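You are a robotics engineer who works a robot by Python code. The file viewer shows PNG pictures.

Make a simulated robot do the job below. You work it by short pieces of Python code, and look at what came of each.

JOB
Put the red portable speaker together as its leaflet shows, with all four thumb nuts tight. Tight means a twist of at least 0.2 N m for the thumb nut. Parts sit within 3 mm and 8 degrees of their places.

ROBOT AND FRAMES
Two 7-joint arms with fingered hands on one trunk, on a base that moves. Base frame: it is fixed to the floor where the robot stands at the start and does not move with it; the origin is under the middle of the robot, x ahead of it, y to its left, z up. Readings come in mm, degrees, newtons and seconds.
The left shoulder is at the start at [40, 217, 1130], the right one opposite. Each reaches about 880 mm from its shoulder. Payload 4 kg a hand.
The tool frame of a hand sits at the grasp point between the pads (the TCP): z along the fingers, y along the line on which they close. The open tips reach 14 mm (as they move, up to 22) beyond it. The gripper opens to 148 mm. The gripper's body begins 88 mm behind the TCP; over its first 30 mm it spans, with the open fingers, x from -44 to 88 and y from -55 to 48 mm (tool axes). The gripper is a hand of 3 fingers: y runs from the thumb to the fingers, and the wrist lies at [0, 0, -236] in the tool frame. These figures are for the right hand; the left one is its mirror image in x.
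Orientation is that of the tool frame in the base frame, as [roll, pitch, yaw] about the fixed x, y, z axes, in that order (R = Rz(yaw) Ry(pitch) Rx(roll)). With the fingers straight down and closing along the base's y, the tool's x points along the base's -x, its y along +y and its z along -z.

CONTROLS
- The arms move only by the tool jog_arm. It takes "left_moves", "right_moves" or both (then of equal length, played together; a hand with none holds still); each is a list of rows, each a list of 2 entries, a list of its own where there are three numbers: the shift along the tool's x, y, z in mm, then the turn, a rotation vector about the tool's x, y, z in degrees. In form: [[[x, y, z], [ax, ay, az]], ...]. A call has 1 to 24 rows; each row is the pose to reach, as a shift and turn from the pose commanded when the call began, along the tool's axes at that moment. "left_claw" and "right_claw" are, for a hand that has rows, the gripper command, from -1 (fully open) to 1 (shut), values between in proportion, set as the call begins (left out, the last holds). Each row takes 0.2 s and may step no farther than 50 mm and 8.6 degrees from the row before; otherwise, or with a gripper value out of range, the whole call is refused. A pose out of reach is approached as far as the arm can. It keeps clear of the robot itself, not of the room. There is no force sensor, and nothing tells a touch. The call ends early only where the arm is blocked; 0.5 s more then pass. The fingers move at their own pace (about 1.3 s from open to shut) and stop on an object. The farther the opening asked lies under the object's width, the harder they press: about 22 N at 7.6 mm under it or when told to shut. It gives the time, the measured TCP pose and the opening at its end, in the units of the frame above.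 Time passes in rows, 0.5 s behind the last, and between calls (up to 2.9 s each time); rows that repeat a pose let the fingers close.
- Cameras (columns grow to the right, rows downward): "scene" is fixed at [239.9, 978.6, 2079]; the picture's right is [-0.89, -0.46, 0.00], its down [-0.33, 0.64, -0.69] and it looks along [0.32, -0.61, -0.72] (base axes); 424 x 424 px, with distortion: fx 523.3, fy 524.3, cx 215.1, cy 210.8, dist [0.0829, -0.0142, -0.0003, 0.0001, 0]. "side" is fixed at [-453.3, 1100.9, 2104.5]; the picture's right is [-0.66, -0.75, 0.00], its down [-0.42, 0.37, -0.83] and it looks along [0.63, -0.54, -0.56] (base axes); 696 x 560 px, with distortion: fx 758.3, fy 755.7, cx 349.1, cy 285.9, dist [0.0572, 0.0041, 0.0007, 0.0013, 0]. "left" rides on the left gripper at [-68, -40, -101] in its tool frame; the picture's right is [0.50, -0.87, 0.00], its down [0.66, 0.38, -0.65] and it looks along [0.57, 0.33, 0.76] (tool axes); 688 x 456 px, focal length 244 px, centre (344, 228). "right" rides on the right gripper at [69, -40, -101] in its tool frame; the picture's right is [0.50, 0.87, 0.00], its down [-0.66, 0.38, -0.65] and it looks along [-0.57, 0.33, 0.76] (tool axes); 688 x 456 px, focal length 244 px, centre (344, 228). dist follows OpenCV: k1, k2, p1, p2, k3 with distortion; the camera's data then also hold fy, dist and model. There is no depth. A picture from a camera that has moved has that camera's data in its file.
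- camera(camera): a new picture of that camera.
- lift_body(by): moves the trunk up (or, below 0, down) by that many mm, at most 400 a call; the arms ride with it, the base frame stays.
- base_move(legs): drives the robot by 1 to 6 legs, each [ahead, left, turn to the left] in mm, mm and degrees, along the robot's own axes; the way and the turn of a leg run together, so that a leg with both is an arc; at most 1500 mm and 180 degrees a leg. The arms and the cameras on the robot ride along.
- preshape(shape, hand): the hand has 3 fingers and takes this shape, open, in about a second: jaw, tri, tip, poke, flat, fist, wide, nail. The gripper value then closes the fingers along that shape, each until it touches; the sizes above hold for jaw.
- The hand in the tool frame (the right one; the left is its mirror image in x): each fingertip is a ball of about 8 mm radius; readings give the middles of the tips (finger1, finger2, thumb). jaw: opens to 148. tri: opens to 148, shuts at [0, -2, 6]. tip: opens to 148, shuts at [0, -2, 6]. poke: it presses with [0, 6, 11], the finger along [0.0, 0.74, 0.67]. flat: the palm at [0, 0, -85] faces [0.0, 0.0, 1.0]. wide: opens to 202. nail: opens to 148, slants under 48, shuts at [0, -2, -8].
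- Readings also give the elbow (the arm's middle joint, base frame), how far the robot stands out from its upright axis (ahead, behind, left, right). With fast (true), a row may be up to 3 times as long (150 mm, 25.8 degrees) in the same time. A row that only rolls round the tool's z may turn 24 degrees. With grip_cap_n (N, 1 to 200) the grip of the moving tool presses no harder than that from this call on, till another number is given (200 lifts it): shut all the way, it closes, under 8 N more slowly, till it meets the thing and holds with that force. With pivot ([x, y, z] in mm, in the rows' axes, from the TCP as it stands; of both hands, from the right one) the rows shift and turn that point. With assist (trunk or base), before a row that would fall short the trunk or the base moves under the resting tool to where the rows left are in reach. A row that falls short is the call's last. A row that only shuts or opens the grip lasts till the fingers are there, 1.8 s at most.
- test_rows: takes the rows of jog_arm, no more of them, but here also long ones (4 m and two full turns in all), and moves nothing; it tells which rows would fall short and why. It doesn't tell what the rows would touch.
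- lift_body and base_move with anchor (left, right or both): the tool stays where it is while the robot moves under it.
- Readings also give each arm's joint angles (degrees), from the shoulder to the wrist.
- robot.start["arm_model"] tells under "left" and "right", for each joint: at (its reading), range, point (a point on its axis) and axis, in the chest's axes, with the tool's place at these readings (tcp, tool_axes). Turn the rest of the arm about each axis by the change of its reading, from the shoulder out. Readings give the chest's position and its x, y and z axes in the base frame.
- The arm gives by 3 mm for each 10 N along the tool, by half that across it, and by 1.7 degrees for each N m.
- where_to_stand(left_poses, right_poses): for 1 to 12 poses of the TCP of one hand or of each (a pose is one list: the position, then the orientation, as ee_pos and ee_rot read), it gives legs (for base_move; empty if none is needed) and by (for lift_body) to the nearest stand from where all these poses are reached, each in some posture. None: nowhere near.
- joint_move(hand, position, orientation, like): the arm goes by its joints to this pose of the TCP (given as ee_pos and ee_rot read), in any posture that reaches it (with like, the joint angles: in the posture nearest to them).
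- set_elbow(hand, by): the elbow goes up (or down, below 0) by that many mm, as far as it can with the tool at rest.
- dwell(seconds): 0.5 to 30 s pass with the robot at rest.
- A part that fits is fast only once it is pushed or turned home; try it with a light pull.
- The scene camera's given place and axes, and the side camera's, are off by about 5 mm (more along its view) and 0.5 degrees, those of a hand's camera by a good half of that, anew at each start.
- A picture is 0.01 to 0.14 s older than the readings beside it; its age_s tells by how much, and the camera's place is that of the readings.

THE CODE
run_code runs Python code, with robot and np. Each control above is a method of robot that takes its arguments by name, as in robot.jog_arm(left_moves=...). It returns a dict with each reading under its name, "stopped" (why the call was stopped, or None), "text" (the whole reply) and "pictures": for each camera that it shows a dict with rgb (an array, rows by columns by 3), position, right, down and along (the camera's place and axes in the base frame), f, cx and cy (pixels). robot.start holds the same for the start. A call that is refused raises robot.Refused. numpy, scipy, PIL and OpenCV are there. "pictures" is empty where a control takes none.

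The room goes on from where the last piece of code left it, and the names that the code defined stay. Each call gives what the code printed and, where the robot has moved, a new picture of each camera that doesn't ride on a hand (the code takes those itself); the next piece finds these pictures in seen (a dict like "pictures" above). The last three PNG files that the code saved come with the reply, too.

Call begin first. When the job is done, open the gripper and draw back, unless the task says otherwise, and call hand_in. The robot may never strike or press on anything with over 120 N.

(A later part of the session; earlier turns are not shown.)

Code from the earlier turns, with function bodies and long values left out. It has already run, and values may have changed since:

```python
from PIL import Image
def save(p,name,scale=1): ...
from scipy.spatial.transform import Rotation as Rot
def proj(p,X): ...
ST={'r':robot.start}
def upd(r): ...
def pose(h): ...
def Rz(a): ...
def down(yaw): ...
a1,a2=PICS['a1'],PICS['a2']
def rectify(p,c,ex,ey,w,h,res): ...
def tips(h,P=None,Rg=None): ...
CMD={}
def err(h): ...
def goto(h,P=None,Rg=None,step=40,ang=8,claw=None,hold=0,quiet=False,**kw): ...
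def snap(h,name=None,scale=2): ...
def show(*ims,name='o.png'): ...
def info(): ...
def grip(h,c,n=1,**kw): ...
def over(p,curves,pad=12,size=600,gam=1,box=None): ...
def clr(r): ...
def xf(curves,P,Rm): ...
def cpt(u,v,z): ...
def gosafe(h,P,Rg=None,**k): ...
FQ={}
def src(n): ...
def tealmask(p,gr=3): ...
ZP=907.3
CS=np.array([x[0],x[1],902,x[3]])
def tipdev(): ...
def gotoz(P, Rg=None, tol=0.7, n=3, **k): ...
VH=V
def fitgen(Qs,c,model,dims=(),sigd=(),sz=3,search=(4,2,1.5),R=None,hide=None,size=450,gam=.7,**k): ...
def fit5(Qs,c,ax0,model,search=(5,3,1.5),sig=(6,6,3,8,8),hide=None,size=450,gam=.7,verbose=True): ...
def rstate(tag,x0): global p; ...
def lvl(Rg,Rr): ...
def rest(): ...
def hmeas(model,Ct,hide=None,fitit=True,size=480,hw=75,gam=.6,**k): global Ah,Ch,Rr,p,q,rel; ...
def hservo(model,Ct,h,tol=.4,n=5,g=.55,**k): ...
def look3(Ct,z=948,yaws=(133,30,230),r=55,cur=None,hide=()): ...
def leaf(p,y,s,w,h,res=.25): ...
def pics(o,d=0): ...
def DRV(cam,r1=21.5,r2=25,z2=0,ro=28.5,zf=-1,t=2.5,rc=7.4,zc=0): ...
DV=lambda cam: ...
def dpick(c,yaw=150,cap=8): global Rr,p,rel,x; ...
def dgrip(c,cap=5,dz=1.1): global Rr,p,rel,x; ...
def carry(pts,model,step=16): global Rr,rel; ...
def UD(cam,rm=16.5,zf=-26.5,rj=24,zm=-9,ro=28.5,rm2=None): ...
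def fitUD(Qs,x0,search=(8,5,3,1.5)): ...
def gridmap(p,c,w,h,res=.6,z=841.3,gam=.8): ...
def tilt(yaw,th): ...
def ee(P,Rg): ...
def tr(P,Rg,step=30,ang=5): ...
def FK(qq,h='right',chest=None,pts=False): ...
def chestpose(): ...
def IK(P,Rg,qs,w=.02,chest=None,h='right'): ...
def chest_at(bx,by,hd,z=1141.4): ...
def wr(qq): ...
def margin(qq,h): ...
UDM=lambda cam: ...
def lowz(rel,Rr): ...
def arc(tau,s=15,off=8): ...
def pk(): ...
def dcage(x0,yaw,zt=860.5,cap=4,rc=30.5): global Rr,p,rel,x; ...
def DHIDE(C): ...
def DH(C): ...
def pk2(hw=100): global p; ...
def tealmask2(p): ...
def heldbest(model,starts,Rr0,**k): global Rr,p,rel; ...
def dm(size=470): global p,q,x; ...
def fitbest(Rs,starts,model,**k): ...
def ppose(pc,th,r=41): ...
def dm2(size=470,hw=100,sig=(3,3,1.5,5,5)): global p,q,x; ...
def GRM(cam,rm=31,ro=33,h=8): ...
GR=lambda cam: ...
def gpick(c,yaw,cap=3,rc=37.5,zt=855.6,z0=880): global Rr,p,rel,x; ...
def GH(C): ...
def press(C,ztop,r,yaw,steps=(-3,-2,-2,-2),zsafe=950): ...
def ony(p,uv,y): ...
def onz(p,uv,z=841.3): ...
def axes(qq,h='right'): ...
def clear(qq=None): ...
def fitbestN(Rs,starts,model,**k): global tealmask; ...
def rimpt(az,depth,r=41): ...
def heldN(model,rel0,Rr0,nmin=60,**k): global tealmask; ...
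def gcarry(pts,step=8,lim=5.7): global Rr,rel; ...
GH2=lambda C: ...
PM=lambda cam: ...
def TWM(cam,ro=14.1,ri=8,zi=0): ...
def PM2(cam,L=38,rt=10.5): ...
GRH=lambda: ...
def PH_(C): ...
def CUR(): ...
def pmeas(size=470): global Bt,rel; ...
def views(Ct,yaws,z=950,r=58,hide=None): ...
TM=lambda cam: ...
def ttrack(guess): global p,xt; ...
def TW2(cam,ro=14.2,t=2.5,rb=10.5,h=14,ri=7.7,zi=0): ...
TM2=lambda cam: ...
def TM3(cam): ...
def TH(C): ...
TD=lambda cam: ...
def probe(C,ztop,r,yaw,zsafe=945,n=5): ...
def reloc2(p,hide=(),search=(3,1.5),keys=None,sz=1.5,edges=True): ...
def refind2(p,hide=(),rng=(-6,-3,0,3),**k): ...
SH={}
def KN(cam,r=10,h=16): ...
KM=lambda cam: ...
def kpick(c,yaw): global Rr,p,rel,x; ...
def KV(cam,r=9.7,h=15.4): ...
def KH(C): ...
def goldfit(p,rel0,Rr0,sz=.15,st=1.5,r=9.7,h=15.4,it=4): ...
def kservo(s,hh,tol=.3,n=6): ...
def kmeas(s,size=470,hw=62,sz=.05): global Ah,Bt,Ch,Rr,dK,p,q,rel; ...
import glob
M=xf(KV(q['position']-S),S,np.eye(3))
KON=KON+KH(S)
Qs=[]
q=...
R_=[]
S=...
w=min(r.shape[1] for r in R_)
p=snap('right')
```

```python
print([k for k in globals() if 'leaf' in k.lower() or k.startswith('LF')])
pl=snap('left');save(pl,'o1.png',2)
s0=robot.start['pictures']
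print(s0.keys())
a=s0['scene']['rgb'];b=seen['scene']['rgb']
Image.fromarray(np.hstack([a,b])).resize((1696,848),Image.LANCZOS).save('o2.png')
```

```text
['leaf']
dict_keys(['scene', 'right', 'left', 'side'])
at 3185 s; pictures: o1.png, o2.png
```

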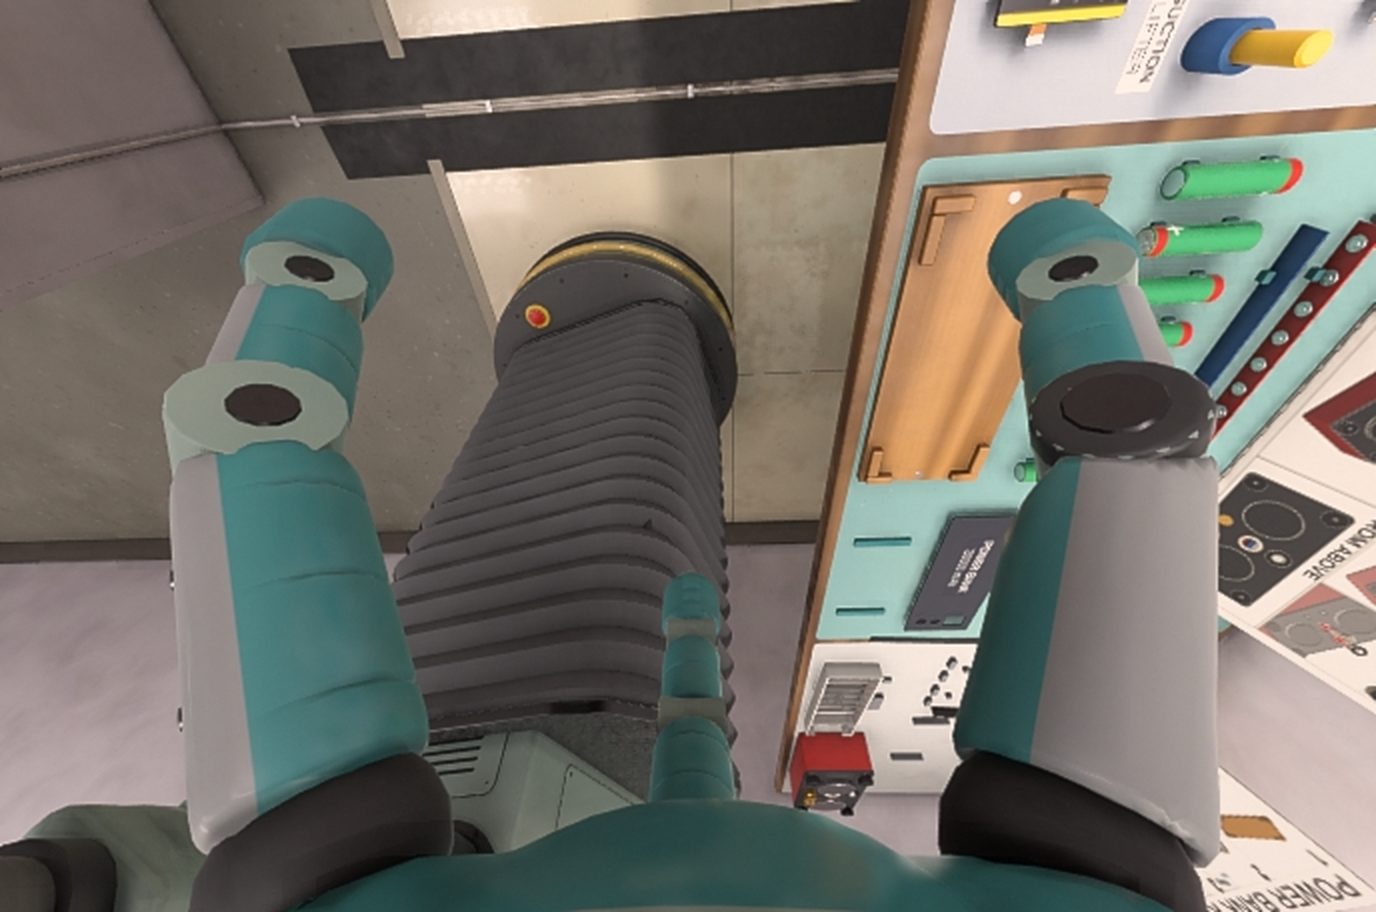

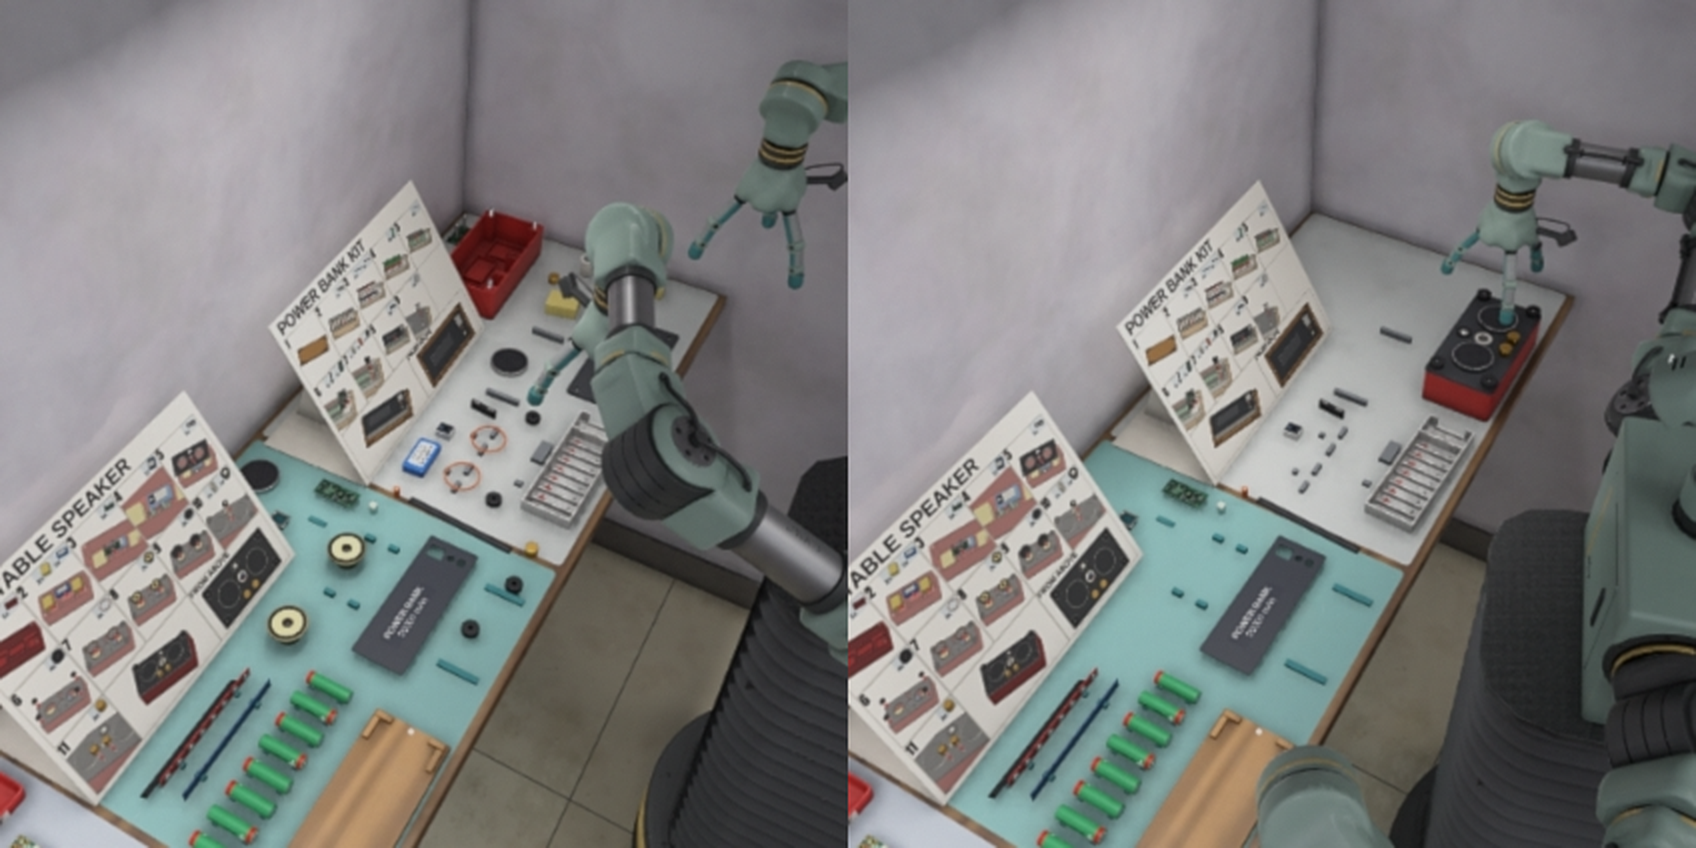

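```python
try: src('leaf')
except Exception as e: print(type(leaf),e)
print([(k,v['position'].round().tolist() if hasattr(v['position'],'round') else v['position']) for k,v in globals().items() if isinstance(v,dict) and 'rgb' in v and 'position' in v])
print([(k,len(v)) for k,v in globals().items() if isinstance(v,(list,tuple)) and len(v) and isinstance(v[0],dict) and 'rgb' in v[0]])
import os
for f in sorted(glob.glob('*.png'),key=os.path.getmtime): print(f,Image.open(f).size)
```

```text
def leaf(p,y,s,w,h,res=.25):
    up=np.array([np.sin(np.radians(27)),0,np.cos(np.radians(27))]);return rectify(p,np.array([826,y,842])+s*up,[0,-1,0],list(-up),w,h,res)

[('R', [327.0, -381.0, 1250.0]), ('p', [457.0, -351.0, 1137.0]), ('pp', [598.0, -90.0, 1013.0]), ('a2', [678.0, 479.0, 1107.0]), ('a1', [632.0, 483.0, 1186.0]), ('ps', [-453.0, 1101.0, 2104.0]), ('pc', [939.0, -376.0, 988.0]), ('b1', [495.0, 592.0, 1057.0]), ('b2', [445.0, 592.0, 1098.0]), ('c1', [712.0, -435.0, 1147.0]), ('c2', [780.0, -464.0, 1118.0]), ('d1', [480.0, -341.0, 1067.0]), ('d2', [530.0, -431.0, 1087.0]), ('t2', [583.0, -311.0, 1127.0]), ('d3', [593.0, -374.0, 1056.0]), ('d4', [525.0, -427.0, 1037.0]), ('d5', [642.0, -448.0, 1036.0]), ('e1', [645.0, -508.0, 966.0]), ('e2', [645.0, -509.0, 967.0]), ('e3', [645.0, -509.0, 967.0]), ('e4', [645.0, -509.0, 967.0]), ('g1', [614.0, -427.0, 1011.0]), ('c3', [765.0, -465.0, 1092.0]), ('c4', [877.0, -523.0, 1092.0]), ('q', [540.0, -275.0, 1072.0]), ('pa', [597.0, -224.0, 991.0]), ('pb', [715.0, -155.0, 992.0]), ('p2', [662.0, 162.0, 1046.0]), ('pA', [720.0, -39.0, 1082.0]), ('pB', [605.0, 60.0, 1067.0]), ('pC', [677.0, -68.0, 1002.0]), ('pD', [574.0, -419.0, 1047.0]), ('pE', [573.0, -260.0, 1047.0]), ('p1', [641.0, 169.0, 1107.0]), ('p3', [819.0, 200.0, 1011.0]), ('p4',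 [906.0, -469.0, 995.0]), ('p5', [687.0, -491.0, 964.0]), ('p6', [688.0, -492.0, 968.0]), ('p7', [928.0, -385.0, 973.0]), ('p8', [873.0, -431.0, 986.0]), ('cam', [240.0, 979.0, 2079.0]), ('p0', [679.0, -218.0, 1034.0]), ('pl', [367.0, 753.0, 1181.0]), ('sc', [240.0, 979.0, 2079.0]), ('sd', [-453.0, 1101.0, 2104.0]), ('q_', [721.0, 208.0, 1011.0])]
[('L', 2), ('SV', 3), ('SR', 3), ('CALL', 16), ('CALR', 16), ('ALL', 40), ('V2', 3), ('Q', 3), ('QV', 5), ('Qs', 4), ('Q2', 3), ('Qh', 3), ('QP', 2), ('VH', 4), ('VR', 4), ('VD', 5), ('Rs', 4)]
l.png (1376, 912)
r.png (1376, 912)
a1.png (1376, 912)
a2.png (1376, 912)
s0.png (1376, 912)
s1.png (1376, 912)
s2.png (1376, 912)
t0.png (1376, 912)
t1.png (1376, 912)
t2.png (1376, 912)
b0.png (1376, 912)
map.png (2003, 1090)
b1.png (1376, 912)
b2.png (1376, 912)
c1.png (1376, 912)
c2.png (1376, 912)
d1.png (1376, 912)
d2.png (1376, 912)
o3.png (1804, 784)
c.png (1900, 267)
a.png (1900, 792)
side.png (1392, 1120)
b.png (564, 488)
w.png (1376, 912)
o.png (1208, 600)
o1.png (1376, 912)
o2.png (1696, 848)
at 3185 s; pictures: none, as the robot has not moved
```

```python
Image.fromarray(leaf(a1,480,170,480,360,.3)).save('o1.png')
Image.fromarray(leaf(a2,480,90,460,200,.26)).save('o2.png')
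Image.fromarray(rectify(p,[CS[0],CS[1],ZP+8],[0,-1,0],[-1,0,0],270,160,.25)).save('o3.png')
```

```text
at 3185 s; pictures: o1.png, o2.png, o3.png
```

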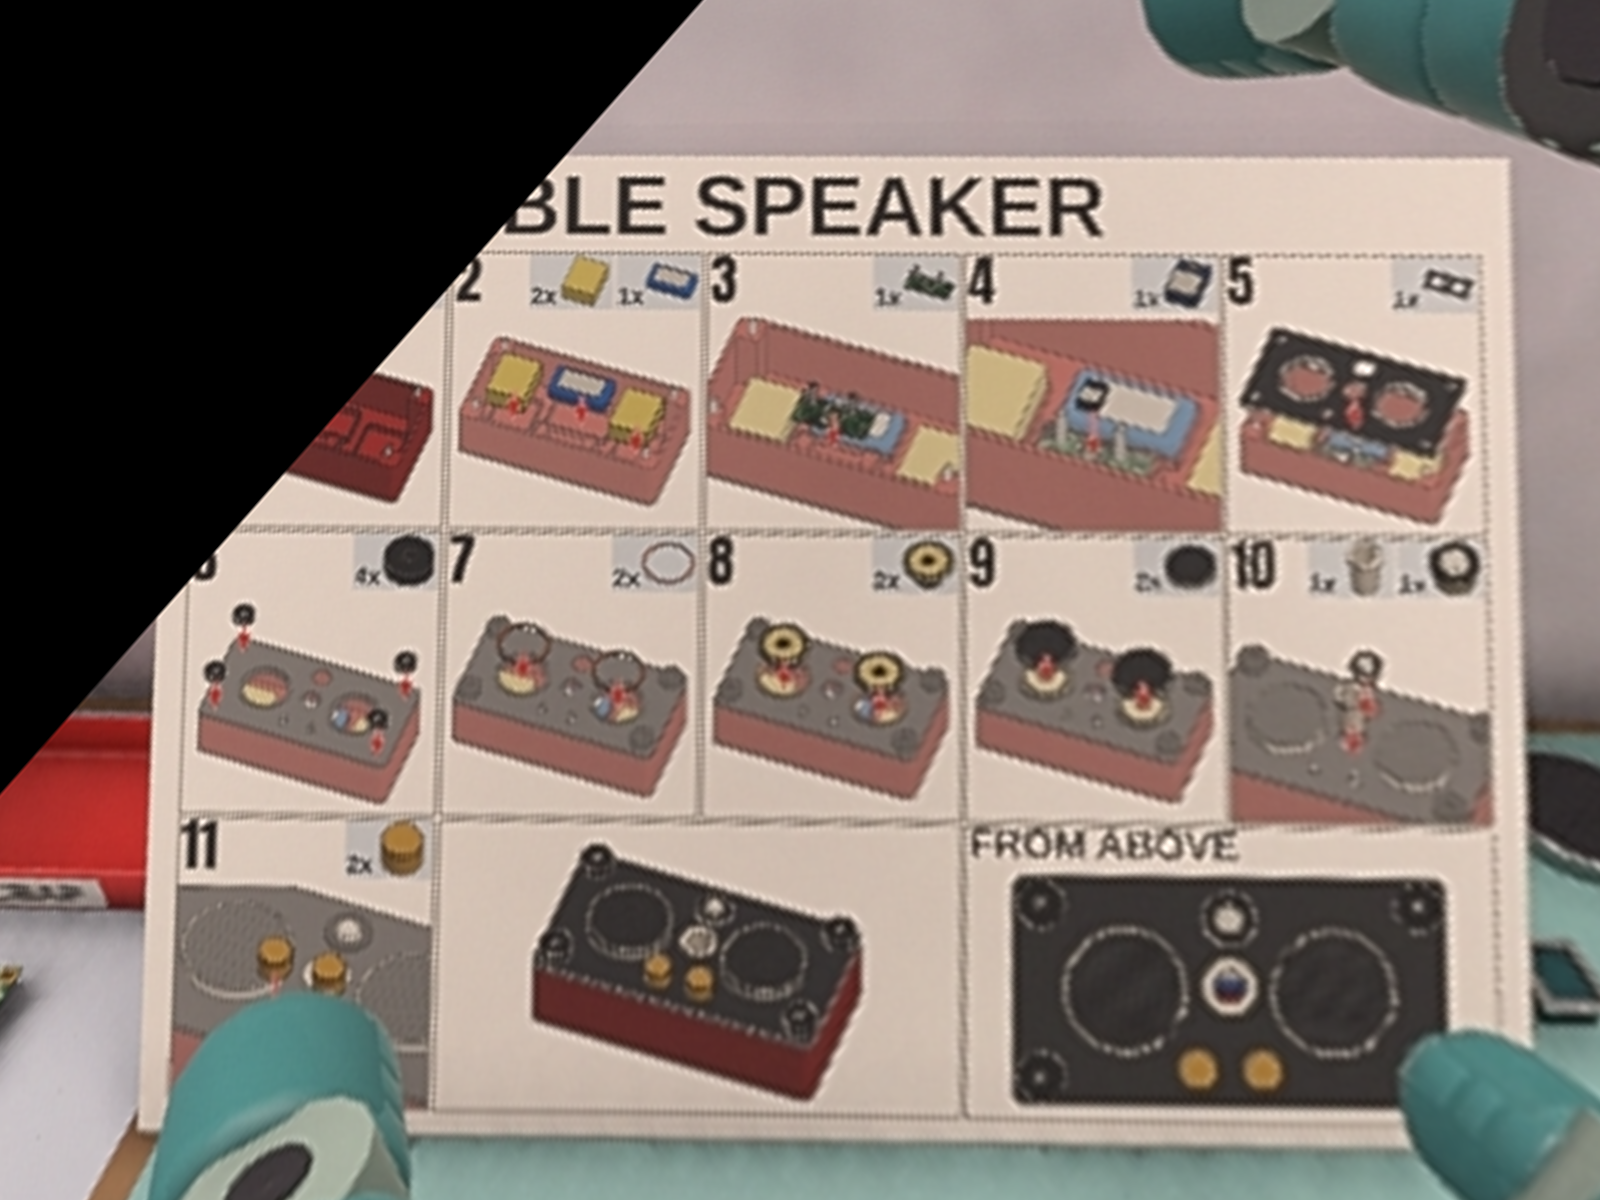

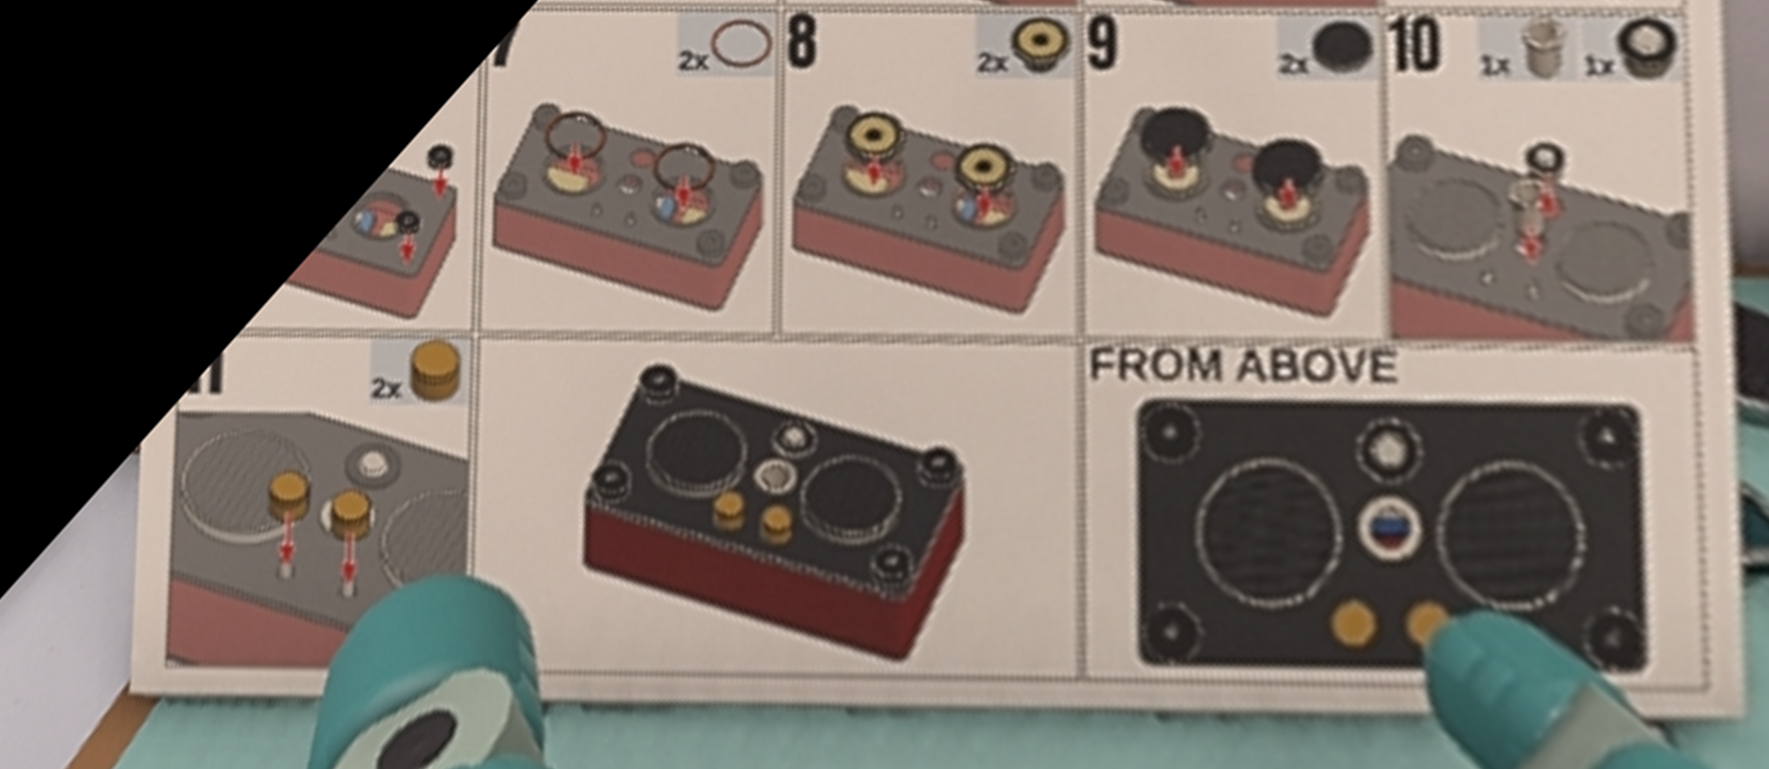

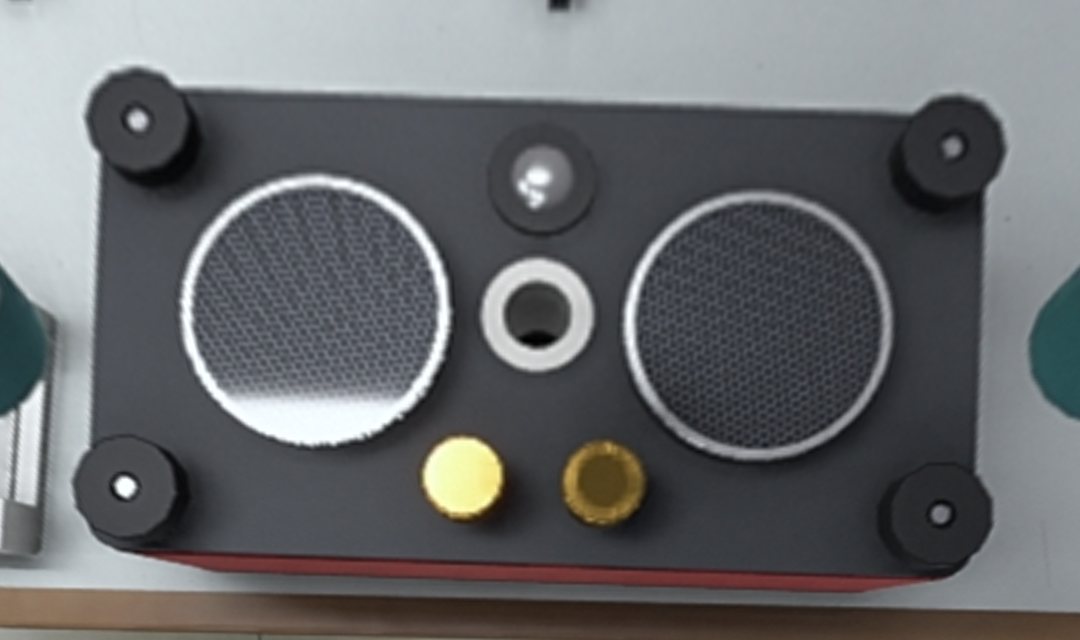

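```python
S=cpt(SH[-1][0]-.4,SH[-1][1]-.1,ZP+15.8)
gosafe('right',[S[0],S[1],965],down(-10),claw=clr(22));grip('right',clr(22),4,grip_cap_n=4)
gotoz([S[0]-.5,S[1],940],step=6);gotoz([S[0]-.5,S[1],924.5],step=4,tol=.6)
def knobz(S):
    p=snap('right');P,Rt=p['T'];tealmask(p);q=reloc2(p,KON,edges=False,sz=.7);P,Rt=q['T']
    r0=Rt.T@(S-P);r,_,n,med,b=goldfit(q,r0,Rt.T,sz=2,st=.01);C=P+Rt@r
    print('knob-home',(C-S).round(2).tolist(),'TCP-home',(P-S).round(2).tolist(),'case',q['case'],'n',n,round(med,2),round(b,2),err('right')[0],tipdev()[1])
    return over(q,xf(KV(q['position']-S),S,np.eye(3)),box=(*proj(q,S-[0,0,8]),50),size=470,gam=.6)
grip('right',clr(13),6,grip_cap_n=4);i0=knobz(S)
goto('right',CMD['right'][0]+[0,0,2],step=1,quiet=True);i1=knobz(S)
goto('right',CMD['right'][0]+[0,0,2],step=1,quiet=True);i2=knobz(S)
show(i0,i1,i2)
```

```text
knob-home [1.76, 0.88, -1.6] TCP-home [1.04, -0.28, 1.06] case [ 535.6 -350.4  907.7   -1.9] n 60 0.17 -0.53 [-0.2 -1.8 -0. ] [17.3 16.  15.5]
knob-home [1.76, 1.81, -0.78] TCP-home [0.29, 0.17, 3.1] case [ 536.3 -349.9  907.7   -1.8] n 60 0.18 -0.67 [-0.1  0.4 -0.3] [17.5 16.  15.5]
knob-home [2.4, 2.61, -0.33] TCP-home [0.01, 0.42, 5.03] case [ 536.5 -350.3  907.6   -1.8] n 60 0.13 -0.85 [-0.3  1.1  0.1] [17.5 15.4 15.5]
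at 3196 s; pictures: scene, side, o.png
```

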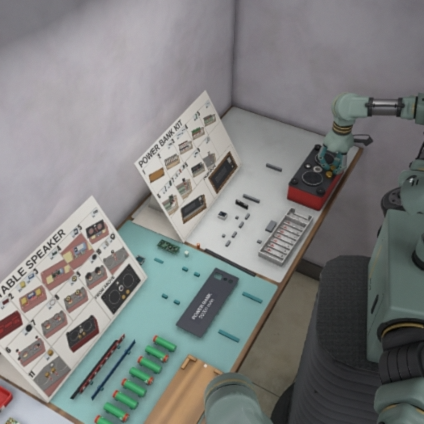

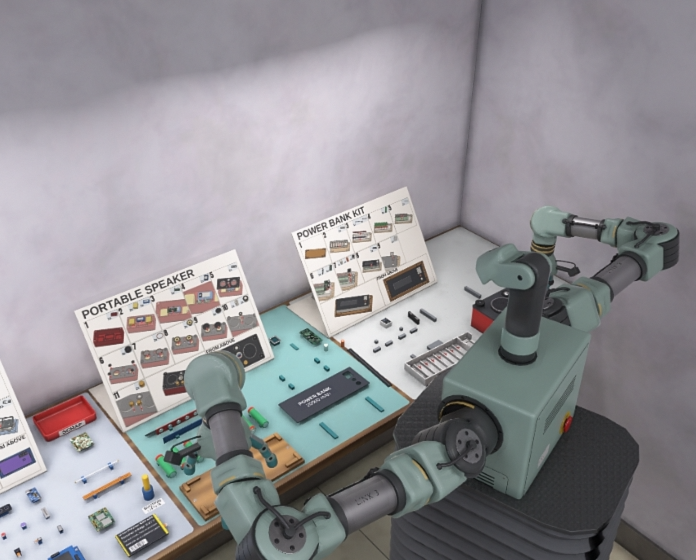

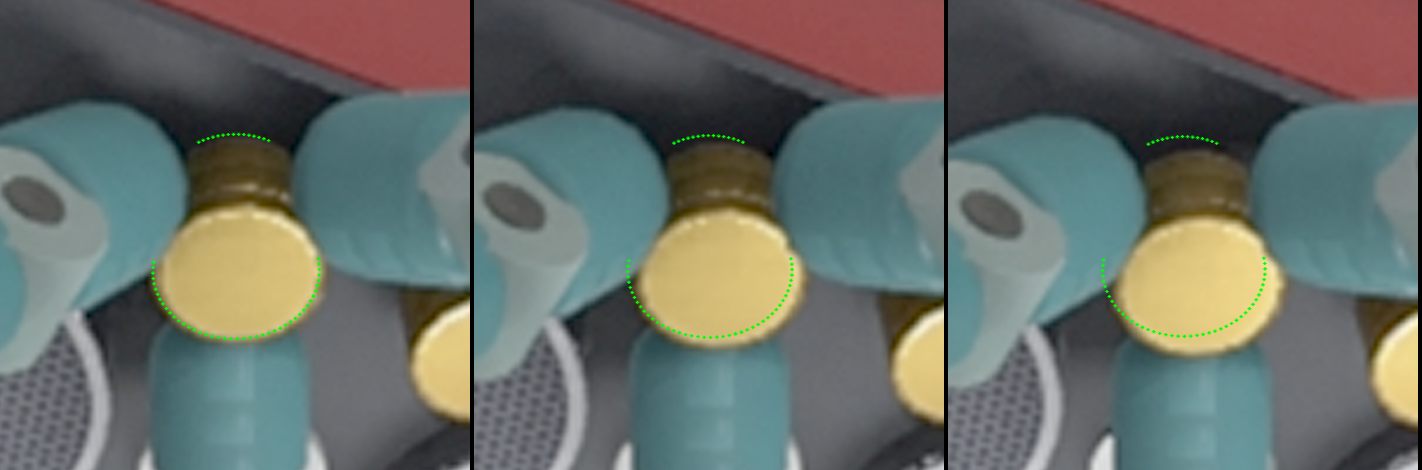

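```python
goto('right',CMD['right'][0]+[0,-.5,-4.3],step=1,quiet=True);i0=knobz(S)
grip('right',clr(22),5,grip_cap_n=8);i1=knobz(S)
goto('right',CMD['right'][0]+[0,0,26],step=5)
grip('right',clr(7),4,grip_cap_n=8);grip('right',clr(7),1,grip_cap_n=30)
gotoz([S[0]-.2,S[1],942],step=3,tol=.6)
for i in range(13):
    goto('right',CMD['right'][0]+[0,0,-1.5],quiet=True);print(pose('right')[0],err('right')[0],tipdev()[1],tips('right')[:,2])
    if err('right')[0][2]>12: break
goto('right',CMD['right'][0]+[0,0,36],step=4)
grip('right',clr(30),4,grip_cap_n=8)
i2=knobz(S);show(i0,i1,i2)
```

```text
knob-home [1.79, 1.81, -1.45] TCP-home [-0.03, -0.0, 2.19] case [ 536.4 -350.5  907.2   -1.9] n 60 0.19 -0.66 [-0.9 -0.2  1.3] [16.7 15.4 15.5]
knob-home [1.52, 0.47, -1.06] TCP-home [-0.39, 0.11, 2.06] case [ 536.7 -350.5  907.4   -1.8] n 60 0.13 -0.48 [-1.2 -0.1  1.3] [21.9 21.5 22.4]
[ 493.9 -367.1  940.2] [-0.2  0.9  0.7] [6.4 6.2 3.6] [935.7 934.2 934.3]
[ 494.8 -367.9  937.9] [ 0.7  0.1 -0.1] [6.4 6.2 3.6] [933.4 931.9 932. ]
[ 494.7 -367.6  937.4] [0.6 0.4 0.9] [6.4 6.2 3.6] [932.9 931.4 931.5]
[ 493.9 -367.4  938.5] [-0.2  0.6  3.5] [6.4 6.2 4.6] [934.  932.5 932.2]
[ 493.7 -367.4  938.4] [-0.4  0.6  4.9] [6.4 6.2 4.6] [933.9 932.4 932.1]
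[ 493.7 -367.5  938.3] [-0.4  0.5  6.3] [6.4 6.2 3.8] [933.8 932.3 932.3]
[ 493.8 -367.4  938.2] [-0.3  0.6  7.7] [6.4 6.2 3.8] [933.7 932.2 932.2]
[ 493.7 -367.5  938.1] [-0.4  0.5  9.1] [6.4 6.2 3.8] [933.6 932.1 932.1]
[ 493.8 -367.5  938.1] [-0.3  0.5 10.6] [6.4 6.2 3.8] [933.6 932.1 932.1]
[ 493.8 -367.4  938. ] [-0.3  0.6 12. ] [6.4 6.2 3.8] [933.5 932.  932. ]
[ 493.8 -367.4  938. ] [-0.3  0.6 13.5] [6.4 6.2 3.8] [933.5 932.  932. ]
knob-home [2.01, 1.23, -2.78] TCP-home [-0.83, -0.78, 37.47] case [ 536.7 -350.5  907.1   -1.9] n 60 0.17 -0.48 [-0.   0.  -1.2] [30.7 29.6 30.2]
at 3215 s; pictures: scene, side, o.png
```

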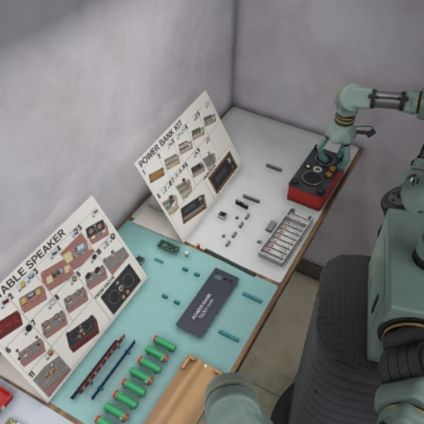

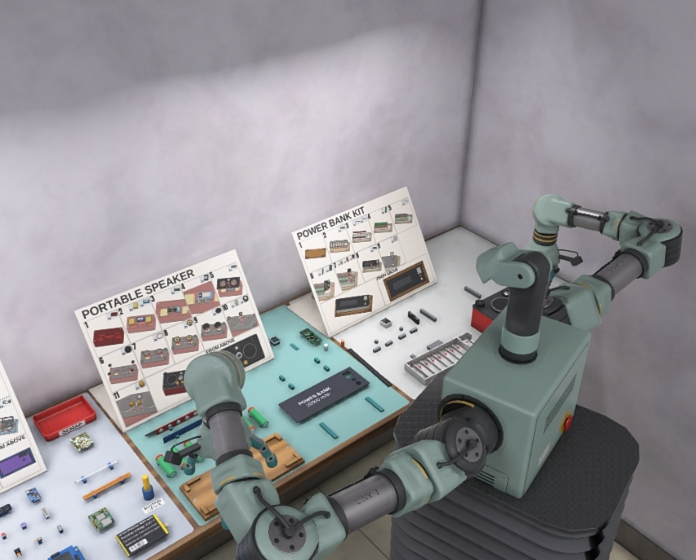

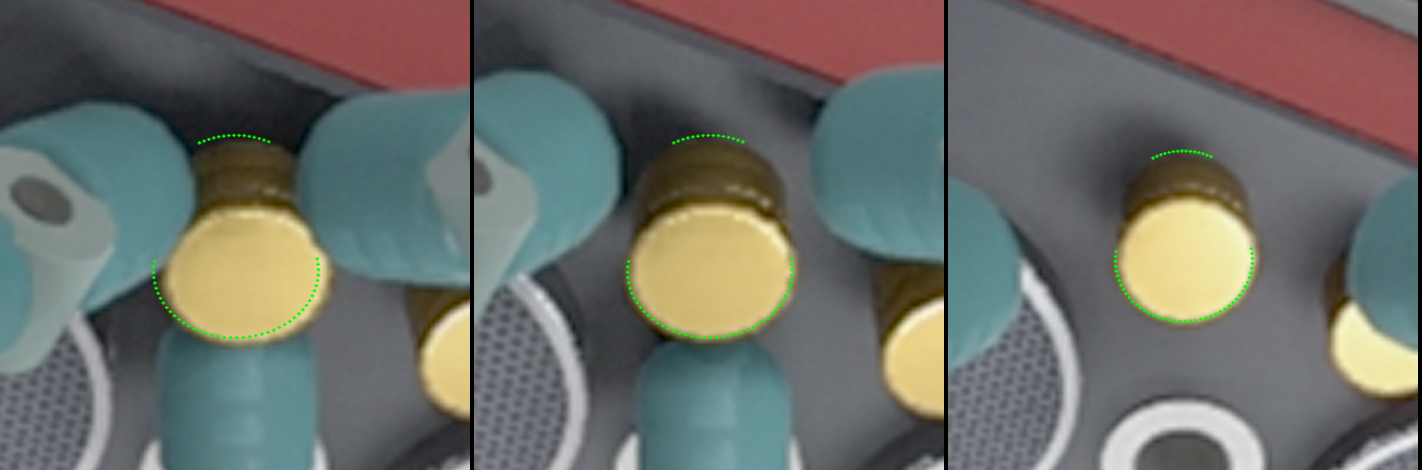

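```python
Qs=[]
for u,v,z,y_ in ((-40,0,965,30),(-40,0,965,-30),(-45,0,965,-90),(-35,5,965,-150)):
    gosafe('right',cpt(u,v,z),down(y_),claw=clr(60));grip('right',clr(60),2);p=snap('right');tealmask(p);q=reloc2(p,KON,edges=False,sz=.7);print(q['case'],FQ['txt']);Qs.append(q)
R_=[]
def KT(cam,ax,ay):
    R=Rot.from_rotvec(np.radians([ax,ay,0])).as_matrix();return xf(KN(R.T@cam,9.65,15.35),np.zeros(3),R)
for s in (1,-1):
    S=cpt(SH[s][0],SH[s][1],ZP+16.)
    x,ims=fitgen(Qs,S,KT,dims=[0,0],sigd=[10,10],sz=2,search=(3,2,1.5),size=300);print(s,x[:3]-cpt(SH[s][0],SH[s][1],ZP),x[3:]);R_.append(np.hstack([i[:280,:250] for i in ims]))
w=min(r.shape[1] for r in R_);Image.fromarray(np.vstack([r[:,:w] for r in R_])).save('o1.png')
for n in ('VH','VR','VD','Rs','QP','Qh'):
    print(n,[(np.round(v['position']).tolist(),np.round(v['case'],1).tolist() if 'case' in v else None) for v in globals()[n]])
```

```text
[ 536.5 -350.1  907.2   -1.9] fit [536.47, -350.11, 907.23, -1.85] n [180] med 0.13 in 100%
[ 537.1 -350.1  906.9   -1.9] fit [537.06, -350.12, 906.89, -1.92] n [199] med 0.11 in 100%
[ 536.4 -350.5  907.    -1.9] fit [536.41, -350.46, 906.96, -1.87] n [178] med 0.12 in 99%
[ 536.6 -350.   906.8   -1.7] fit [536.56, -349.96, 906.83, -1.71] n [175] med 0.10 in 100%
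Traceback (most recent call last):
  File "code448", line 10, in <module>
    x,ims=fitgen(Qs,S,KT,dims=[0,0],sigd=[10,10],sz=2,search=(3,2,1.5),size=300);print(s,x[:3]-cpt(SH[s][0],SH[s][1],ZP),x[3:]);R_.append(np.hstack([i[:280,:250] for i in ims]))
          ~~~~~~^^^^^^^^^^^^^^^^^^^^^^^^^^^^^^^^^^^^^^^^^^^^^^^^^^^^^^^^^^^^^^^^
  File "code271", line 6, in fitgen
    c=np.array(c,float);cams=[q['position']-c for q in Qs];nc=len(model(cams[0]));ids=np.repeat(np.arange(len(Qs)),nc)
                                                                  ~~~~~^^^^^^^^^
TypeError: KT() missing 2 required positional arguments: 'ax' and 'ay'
at 3226 s; pictures: scene, side
```

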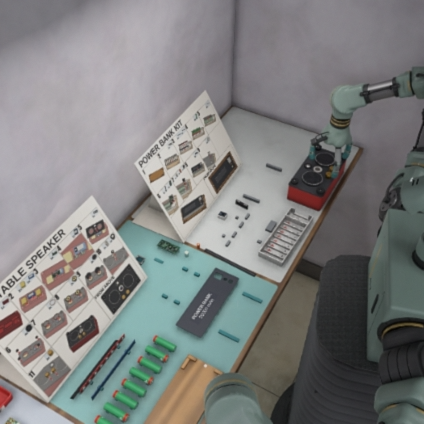

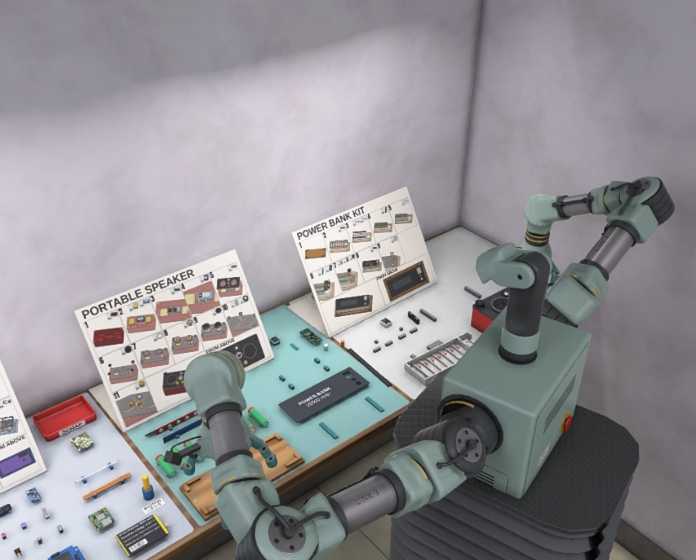

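```python
def KT(cam,ax=0,ay=0):
    R=Rot.from_rotvec(np.radians([ax,ay,0])).as_matrix();return xf(KN(R.T@cam,9.65,15.35),np.zeros(3),R)
R_=[]
for s in (1,-1):
    S=cpt(SH[s][0],SH[s][1],ZP+16.)
    x,ims=fitgen(Qs,S,KT,dims=[0,0],sigd=[10,10],sz=2,search=(3,2,1.5),size=300);print(s,x[:3]-cpt(SH[s][0],SH[s][1],ZP),x[3:]);R_.append(np.hstack([i[:280,:250] for i in ims]))
w=min(r.shape[1] for r in R_);Image.fromarray(np.vstack([r[:,:w] for r in R_])).save('o1.png')
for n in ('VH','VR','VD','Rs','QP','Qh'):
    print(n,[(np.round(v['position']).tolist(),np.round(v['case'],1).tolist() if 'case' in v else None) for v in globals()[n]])
```

```text
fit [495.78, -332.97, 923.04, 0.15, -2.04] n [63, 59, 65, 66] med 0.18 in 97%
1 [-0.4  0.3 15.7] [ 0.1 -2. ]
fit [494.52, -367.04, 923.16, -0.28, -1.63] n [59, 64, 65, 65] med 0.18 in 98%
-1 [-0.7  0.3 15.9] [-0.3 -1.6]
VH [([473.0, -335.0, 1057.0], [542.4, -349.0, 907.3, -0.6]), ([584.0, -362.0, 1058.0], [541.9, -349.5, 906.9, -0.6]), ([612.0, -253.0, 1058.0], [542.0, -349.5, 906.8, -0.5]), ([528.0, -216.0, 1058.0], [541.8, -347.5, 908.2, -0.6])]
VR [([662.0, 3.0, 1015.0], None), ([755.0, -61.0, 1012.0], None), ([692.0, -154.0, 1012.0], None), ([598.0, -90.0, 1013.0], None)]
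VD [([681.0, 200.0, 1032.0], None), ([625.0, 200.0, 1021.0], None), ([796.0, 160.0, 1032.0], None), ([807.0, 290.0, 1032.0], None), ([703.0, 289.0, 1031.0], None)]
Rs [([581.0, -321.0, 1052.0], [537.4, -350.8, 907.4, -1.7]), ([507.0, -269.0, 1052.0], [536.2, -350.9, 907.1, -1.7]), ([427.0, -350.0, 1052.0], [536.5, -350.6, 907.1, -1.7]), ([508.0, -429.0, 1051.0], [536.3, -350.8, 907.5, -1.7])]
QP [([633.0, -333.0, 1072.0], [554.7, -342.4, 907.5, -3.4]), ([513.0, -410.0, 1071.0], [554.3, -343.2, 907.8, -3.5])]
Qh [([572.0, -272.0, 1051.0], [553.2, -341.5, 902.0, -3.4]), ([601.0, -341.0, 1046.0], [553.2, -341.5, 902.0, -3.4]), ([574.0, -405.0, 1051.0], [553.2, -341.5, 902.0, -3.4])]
at 3226 s; pictures: o1.png
```

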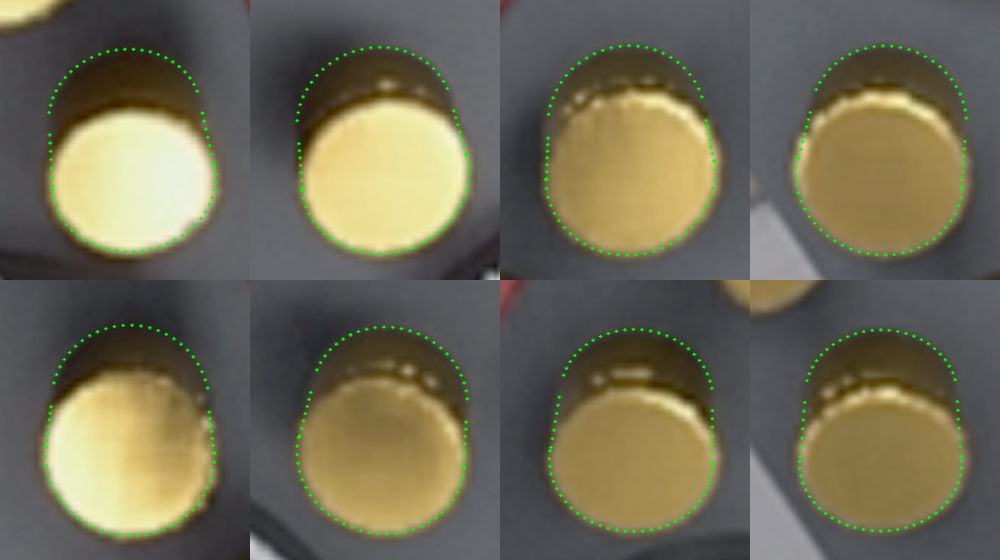

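```python
Ns=[]
for u,v,y_ in ((0,60,-30),(0,-60,-30),(20,0,-90),(20,0,30)):
    gosafe('right',cpt(u,v,985),down(y_),claw=-1);grip('right',-1,2);p=snap('right');tealmask(p);q=reloc2(p,KON,edges=False,sz=.7);print(q['case'],FQ['txt']);Ns.append(q)
def nutim(q,cs,u,v):
    R=Rz(cs[2]);c=np.array([cs[0],cs[1],920.3])+R@[u,v,0]
    im=rectify(q,c,R@[0,-1,0],R@[-1,0,0],40,40,.2);return (255*(im/255.)**.55).astype(np.uint8)
rows=[]
for u,v in ((45,100),(45,-100),(-45,100),(-45,-100)):
    rows.append(np.hstack([nutim(q,(542.0,-349.2,-.6),u,v) for q in VH]+[np.zeros((200,10,3),np.uint8)]+[nutim(q,(CS[0],CS[1],CS[3]),u,v) for q in Ns]))
Image.fromarray(np.vstack(rows)).save('o1.png')
```

```text
[ 536.4 -350.1  907.1   -1.8] fit [536.4, -350.08, 907.08, -1.79] n [157] med 0.11 in 100%
[ 535.6 -349.4  906.9   -1.8] fit [535.58, -349.43, 906.89, -1.8] n [155] med 0.15 in 100%
[ 536.8 -350.6  906.7   -1.8] fit [536.77, -350.63, 906.73, -1.84] n [186] med 0.10 in 100%
[ 536.8 -350.4  907.    -1.9] fit [536.82, -350.42, 907.02, -1.88] n [180] med 0.12 in 100%
at 3239 s; pictures: scene, side, o1.png
```

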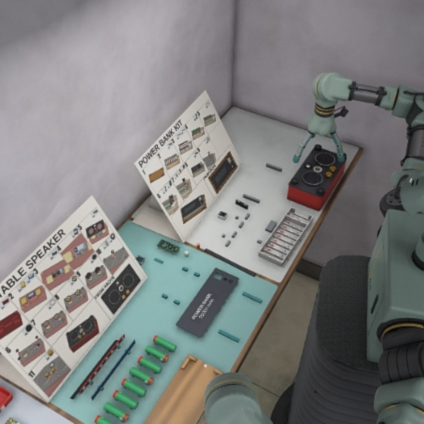

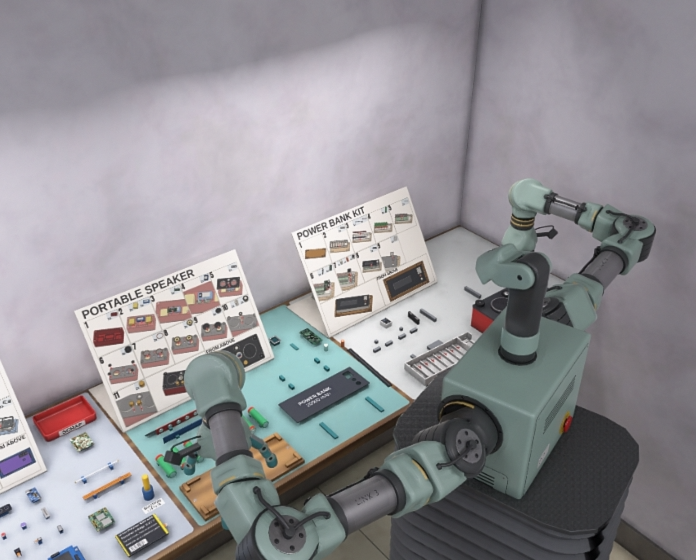

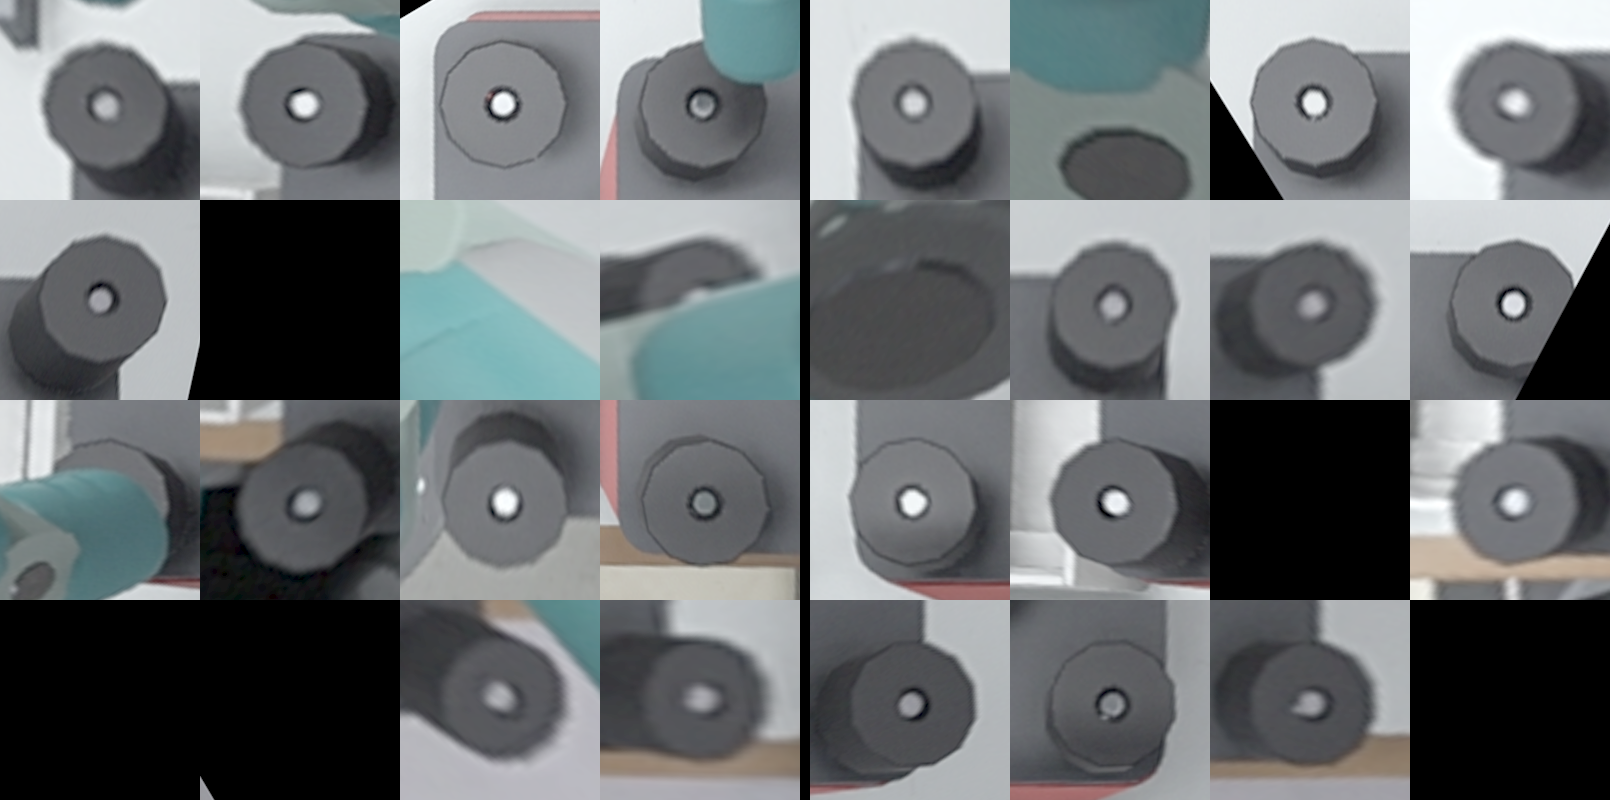

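```python
gosafe('right',[545,-340,1090],down(-30),claw=-1)
gosafe('right',[500,-300,1130],down(-30),claw=-1);grip('right',-1,2,grip_cap_n=200)
upd(robot.dwell(seconds=5));info()
p=snap('right');save(p,'o1.png',2)
tealmask(p);q=reloc2(p,KON,edges=False,sz=.7);print(q['case'],FQ['txt'])
a=robot.start['pictures']['side']['rgb'];b=robot.camera(camera='side')['pictures']['side']['rgb']
Image.fromarray(np.hstack([a[170:560,0:560],b[170:560,0:560]])).resize((1900,662),Image.LANCZOS).save('o2.png')
```

```text
left [360.6, 677.1, 1083.6] [179.0, 0.1, -65.0] q [132.6, 77.2, -106.6, 112.8, -126.3, 142.2, -8.1] el [113.3, 749.0, 1220.8] open 147.6
right [499.9, -298.2, 1130.7] [179.9, 0.1, 150.2] q [36.9, 123.7, -25.5, 107.7, 160.1, -118.2, -3.6] el [225.4, -351.9, 1322.9] open 147.1
[136.6, 173.9, 15.2] [438.0, 276.0, 636.0, 617.0] [140.5, 169.6, 1151.6]
[ 537.6 -351.   906.5   -1.5] fit [537.56, -351.02, 906.53, -1.48] n [198] med 0.29 in 87%
at 3249 s; pictures: scene, side, o1.png, o2.png
```

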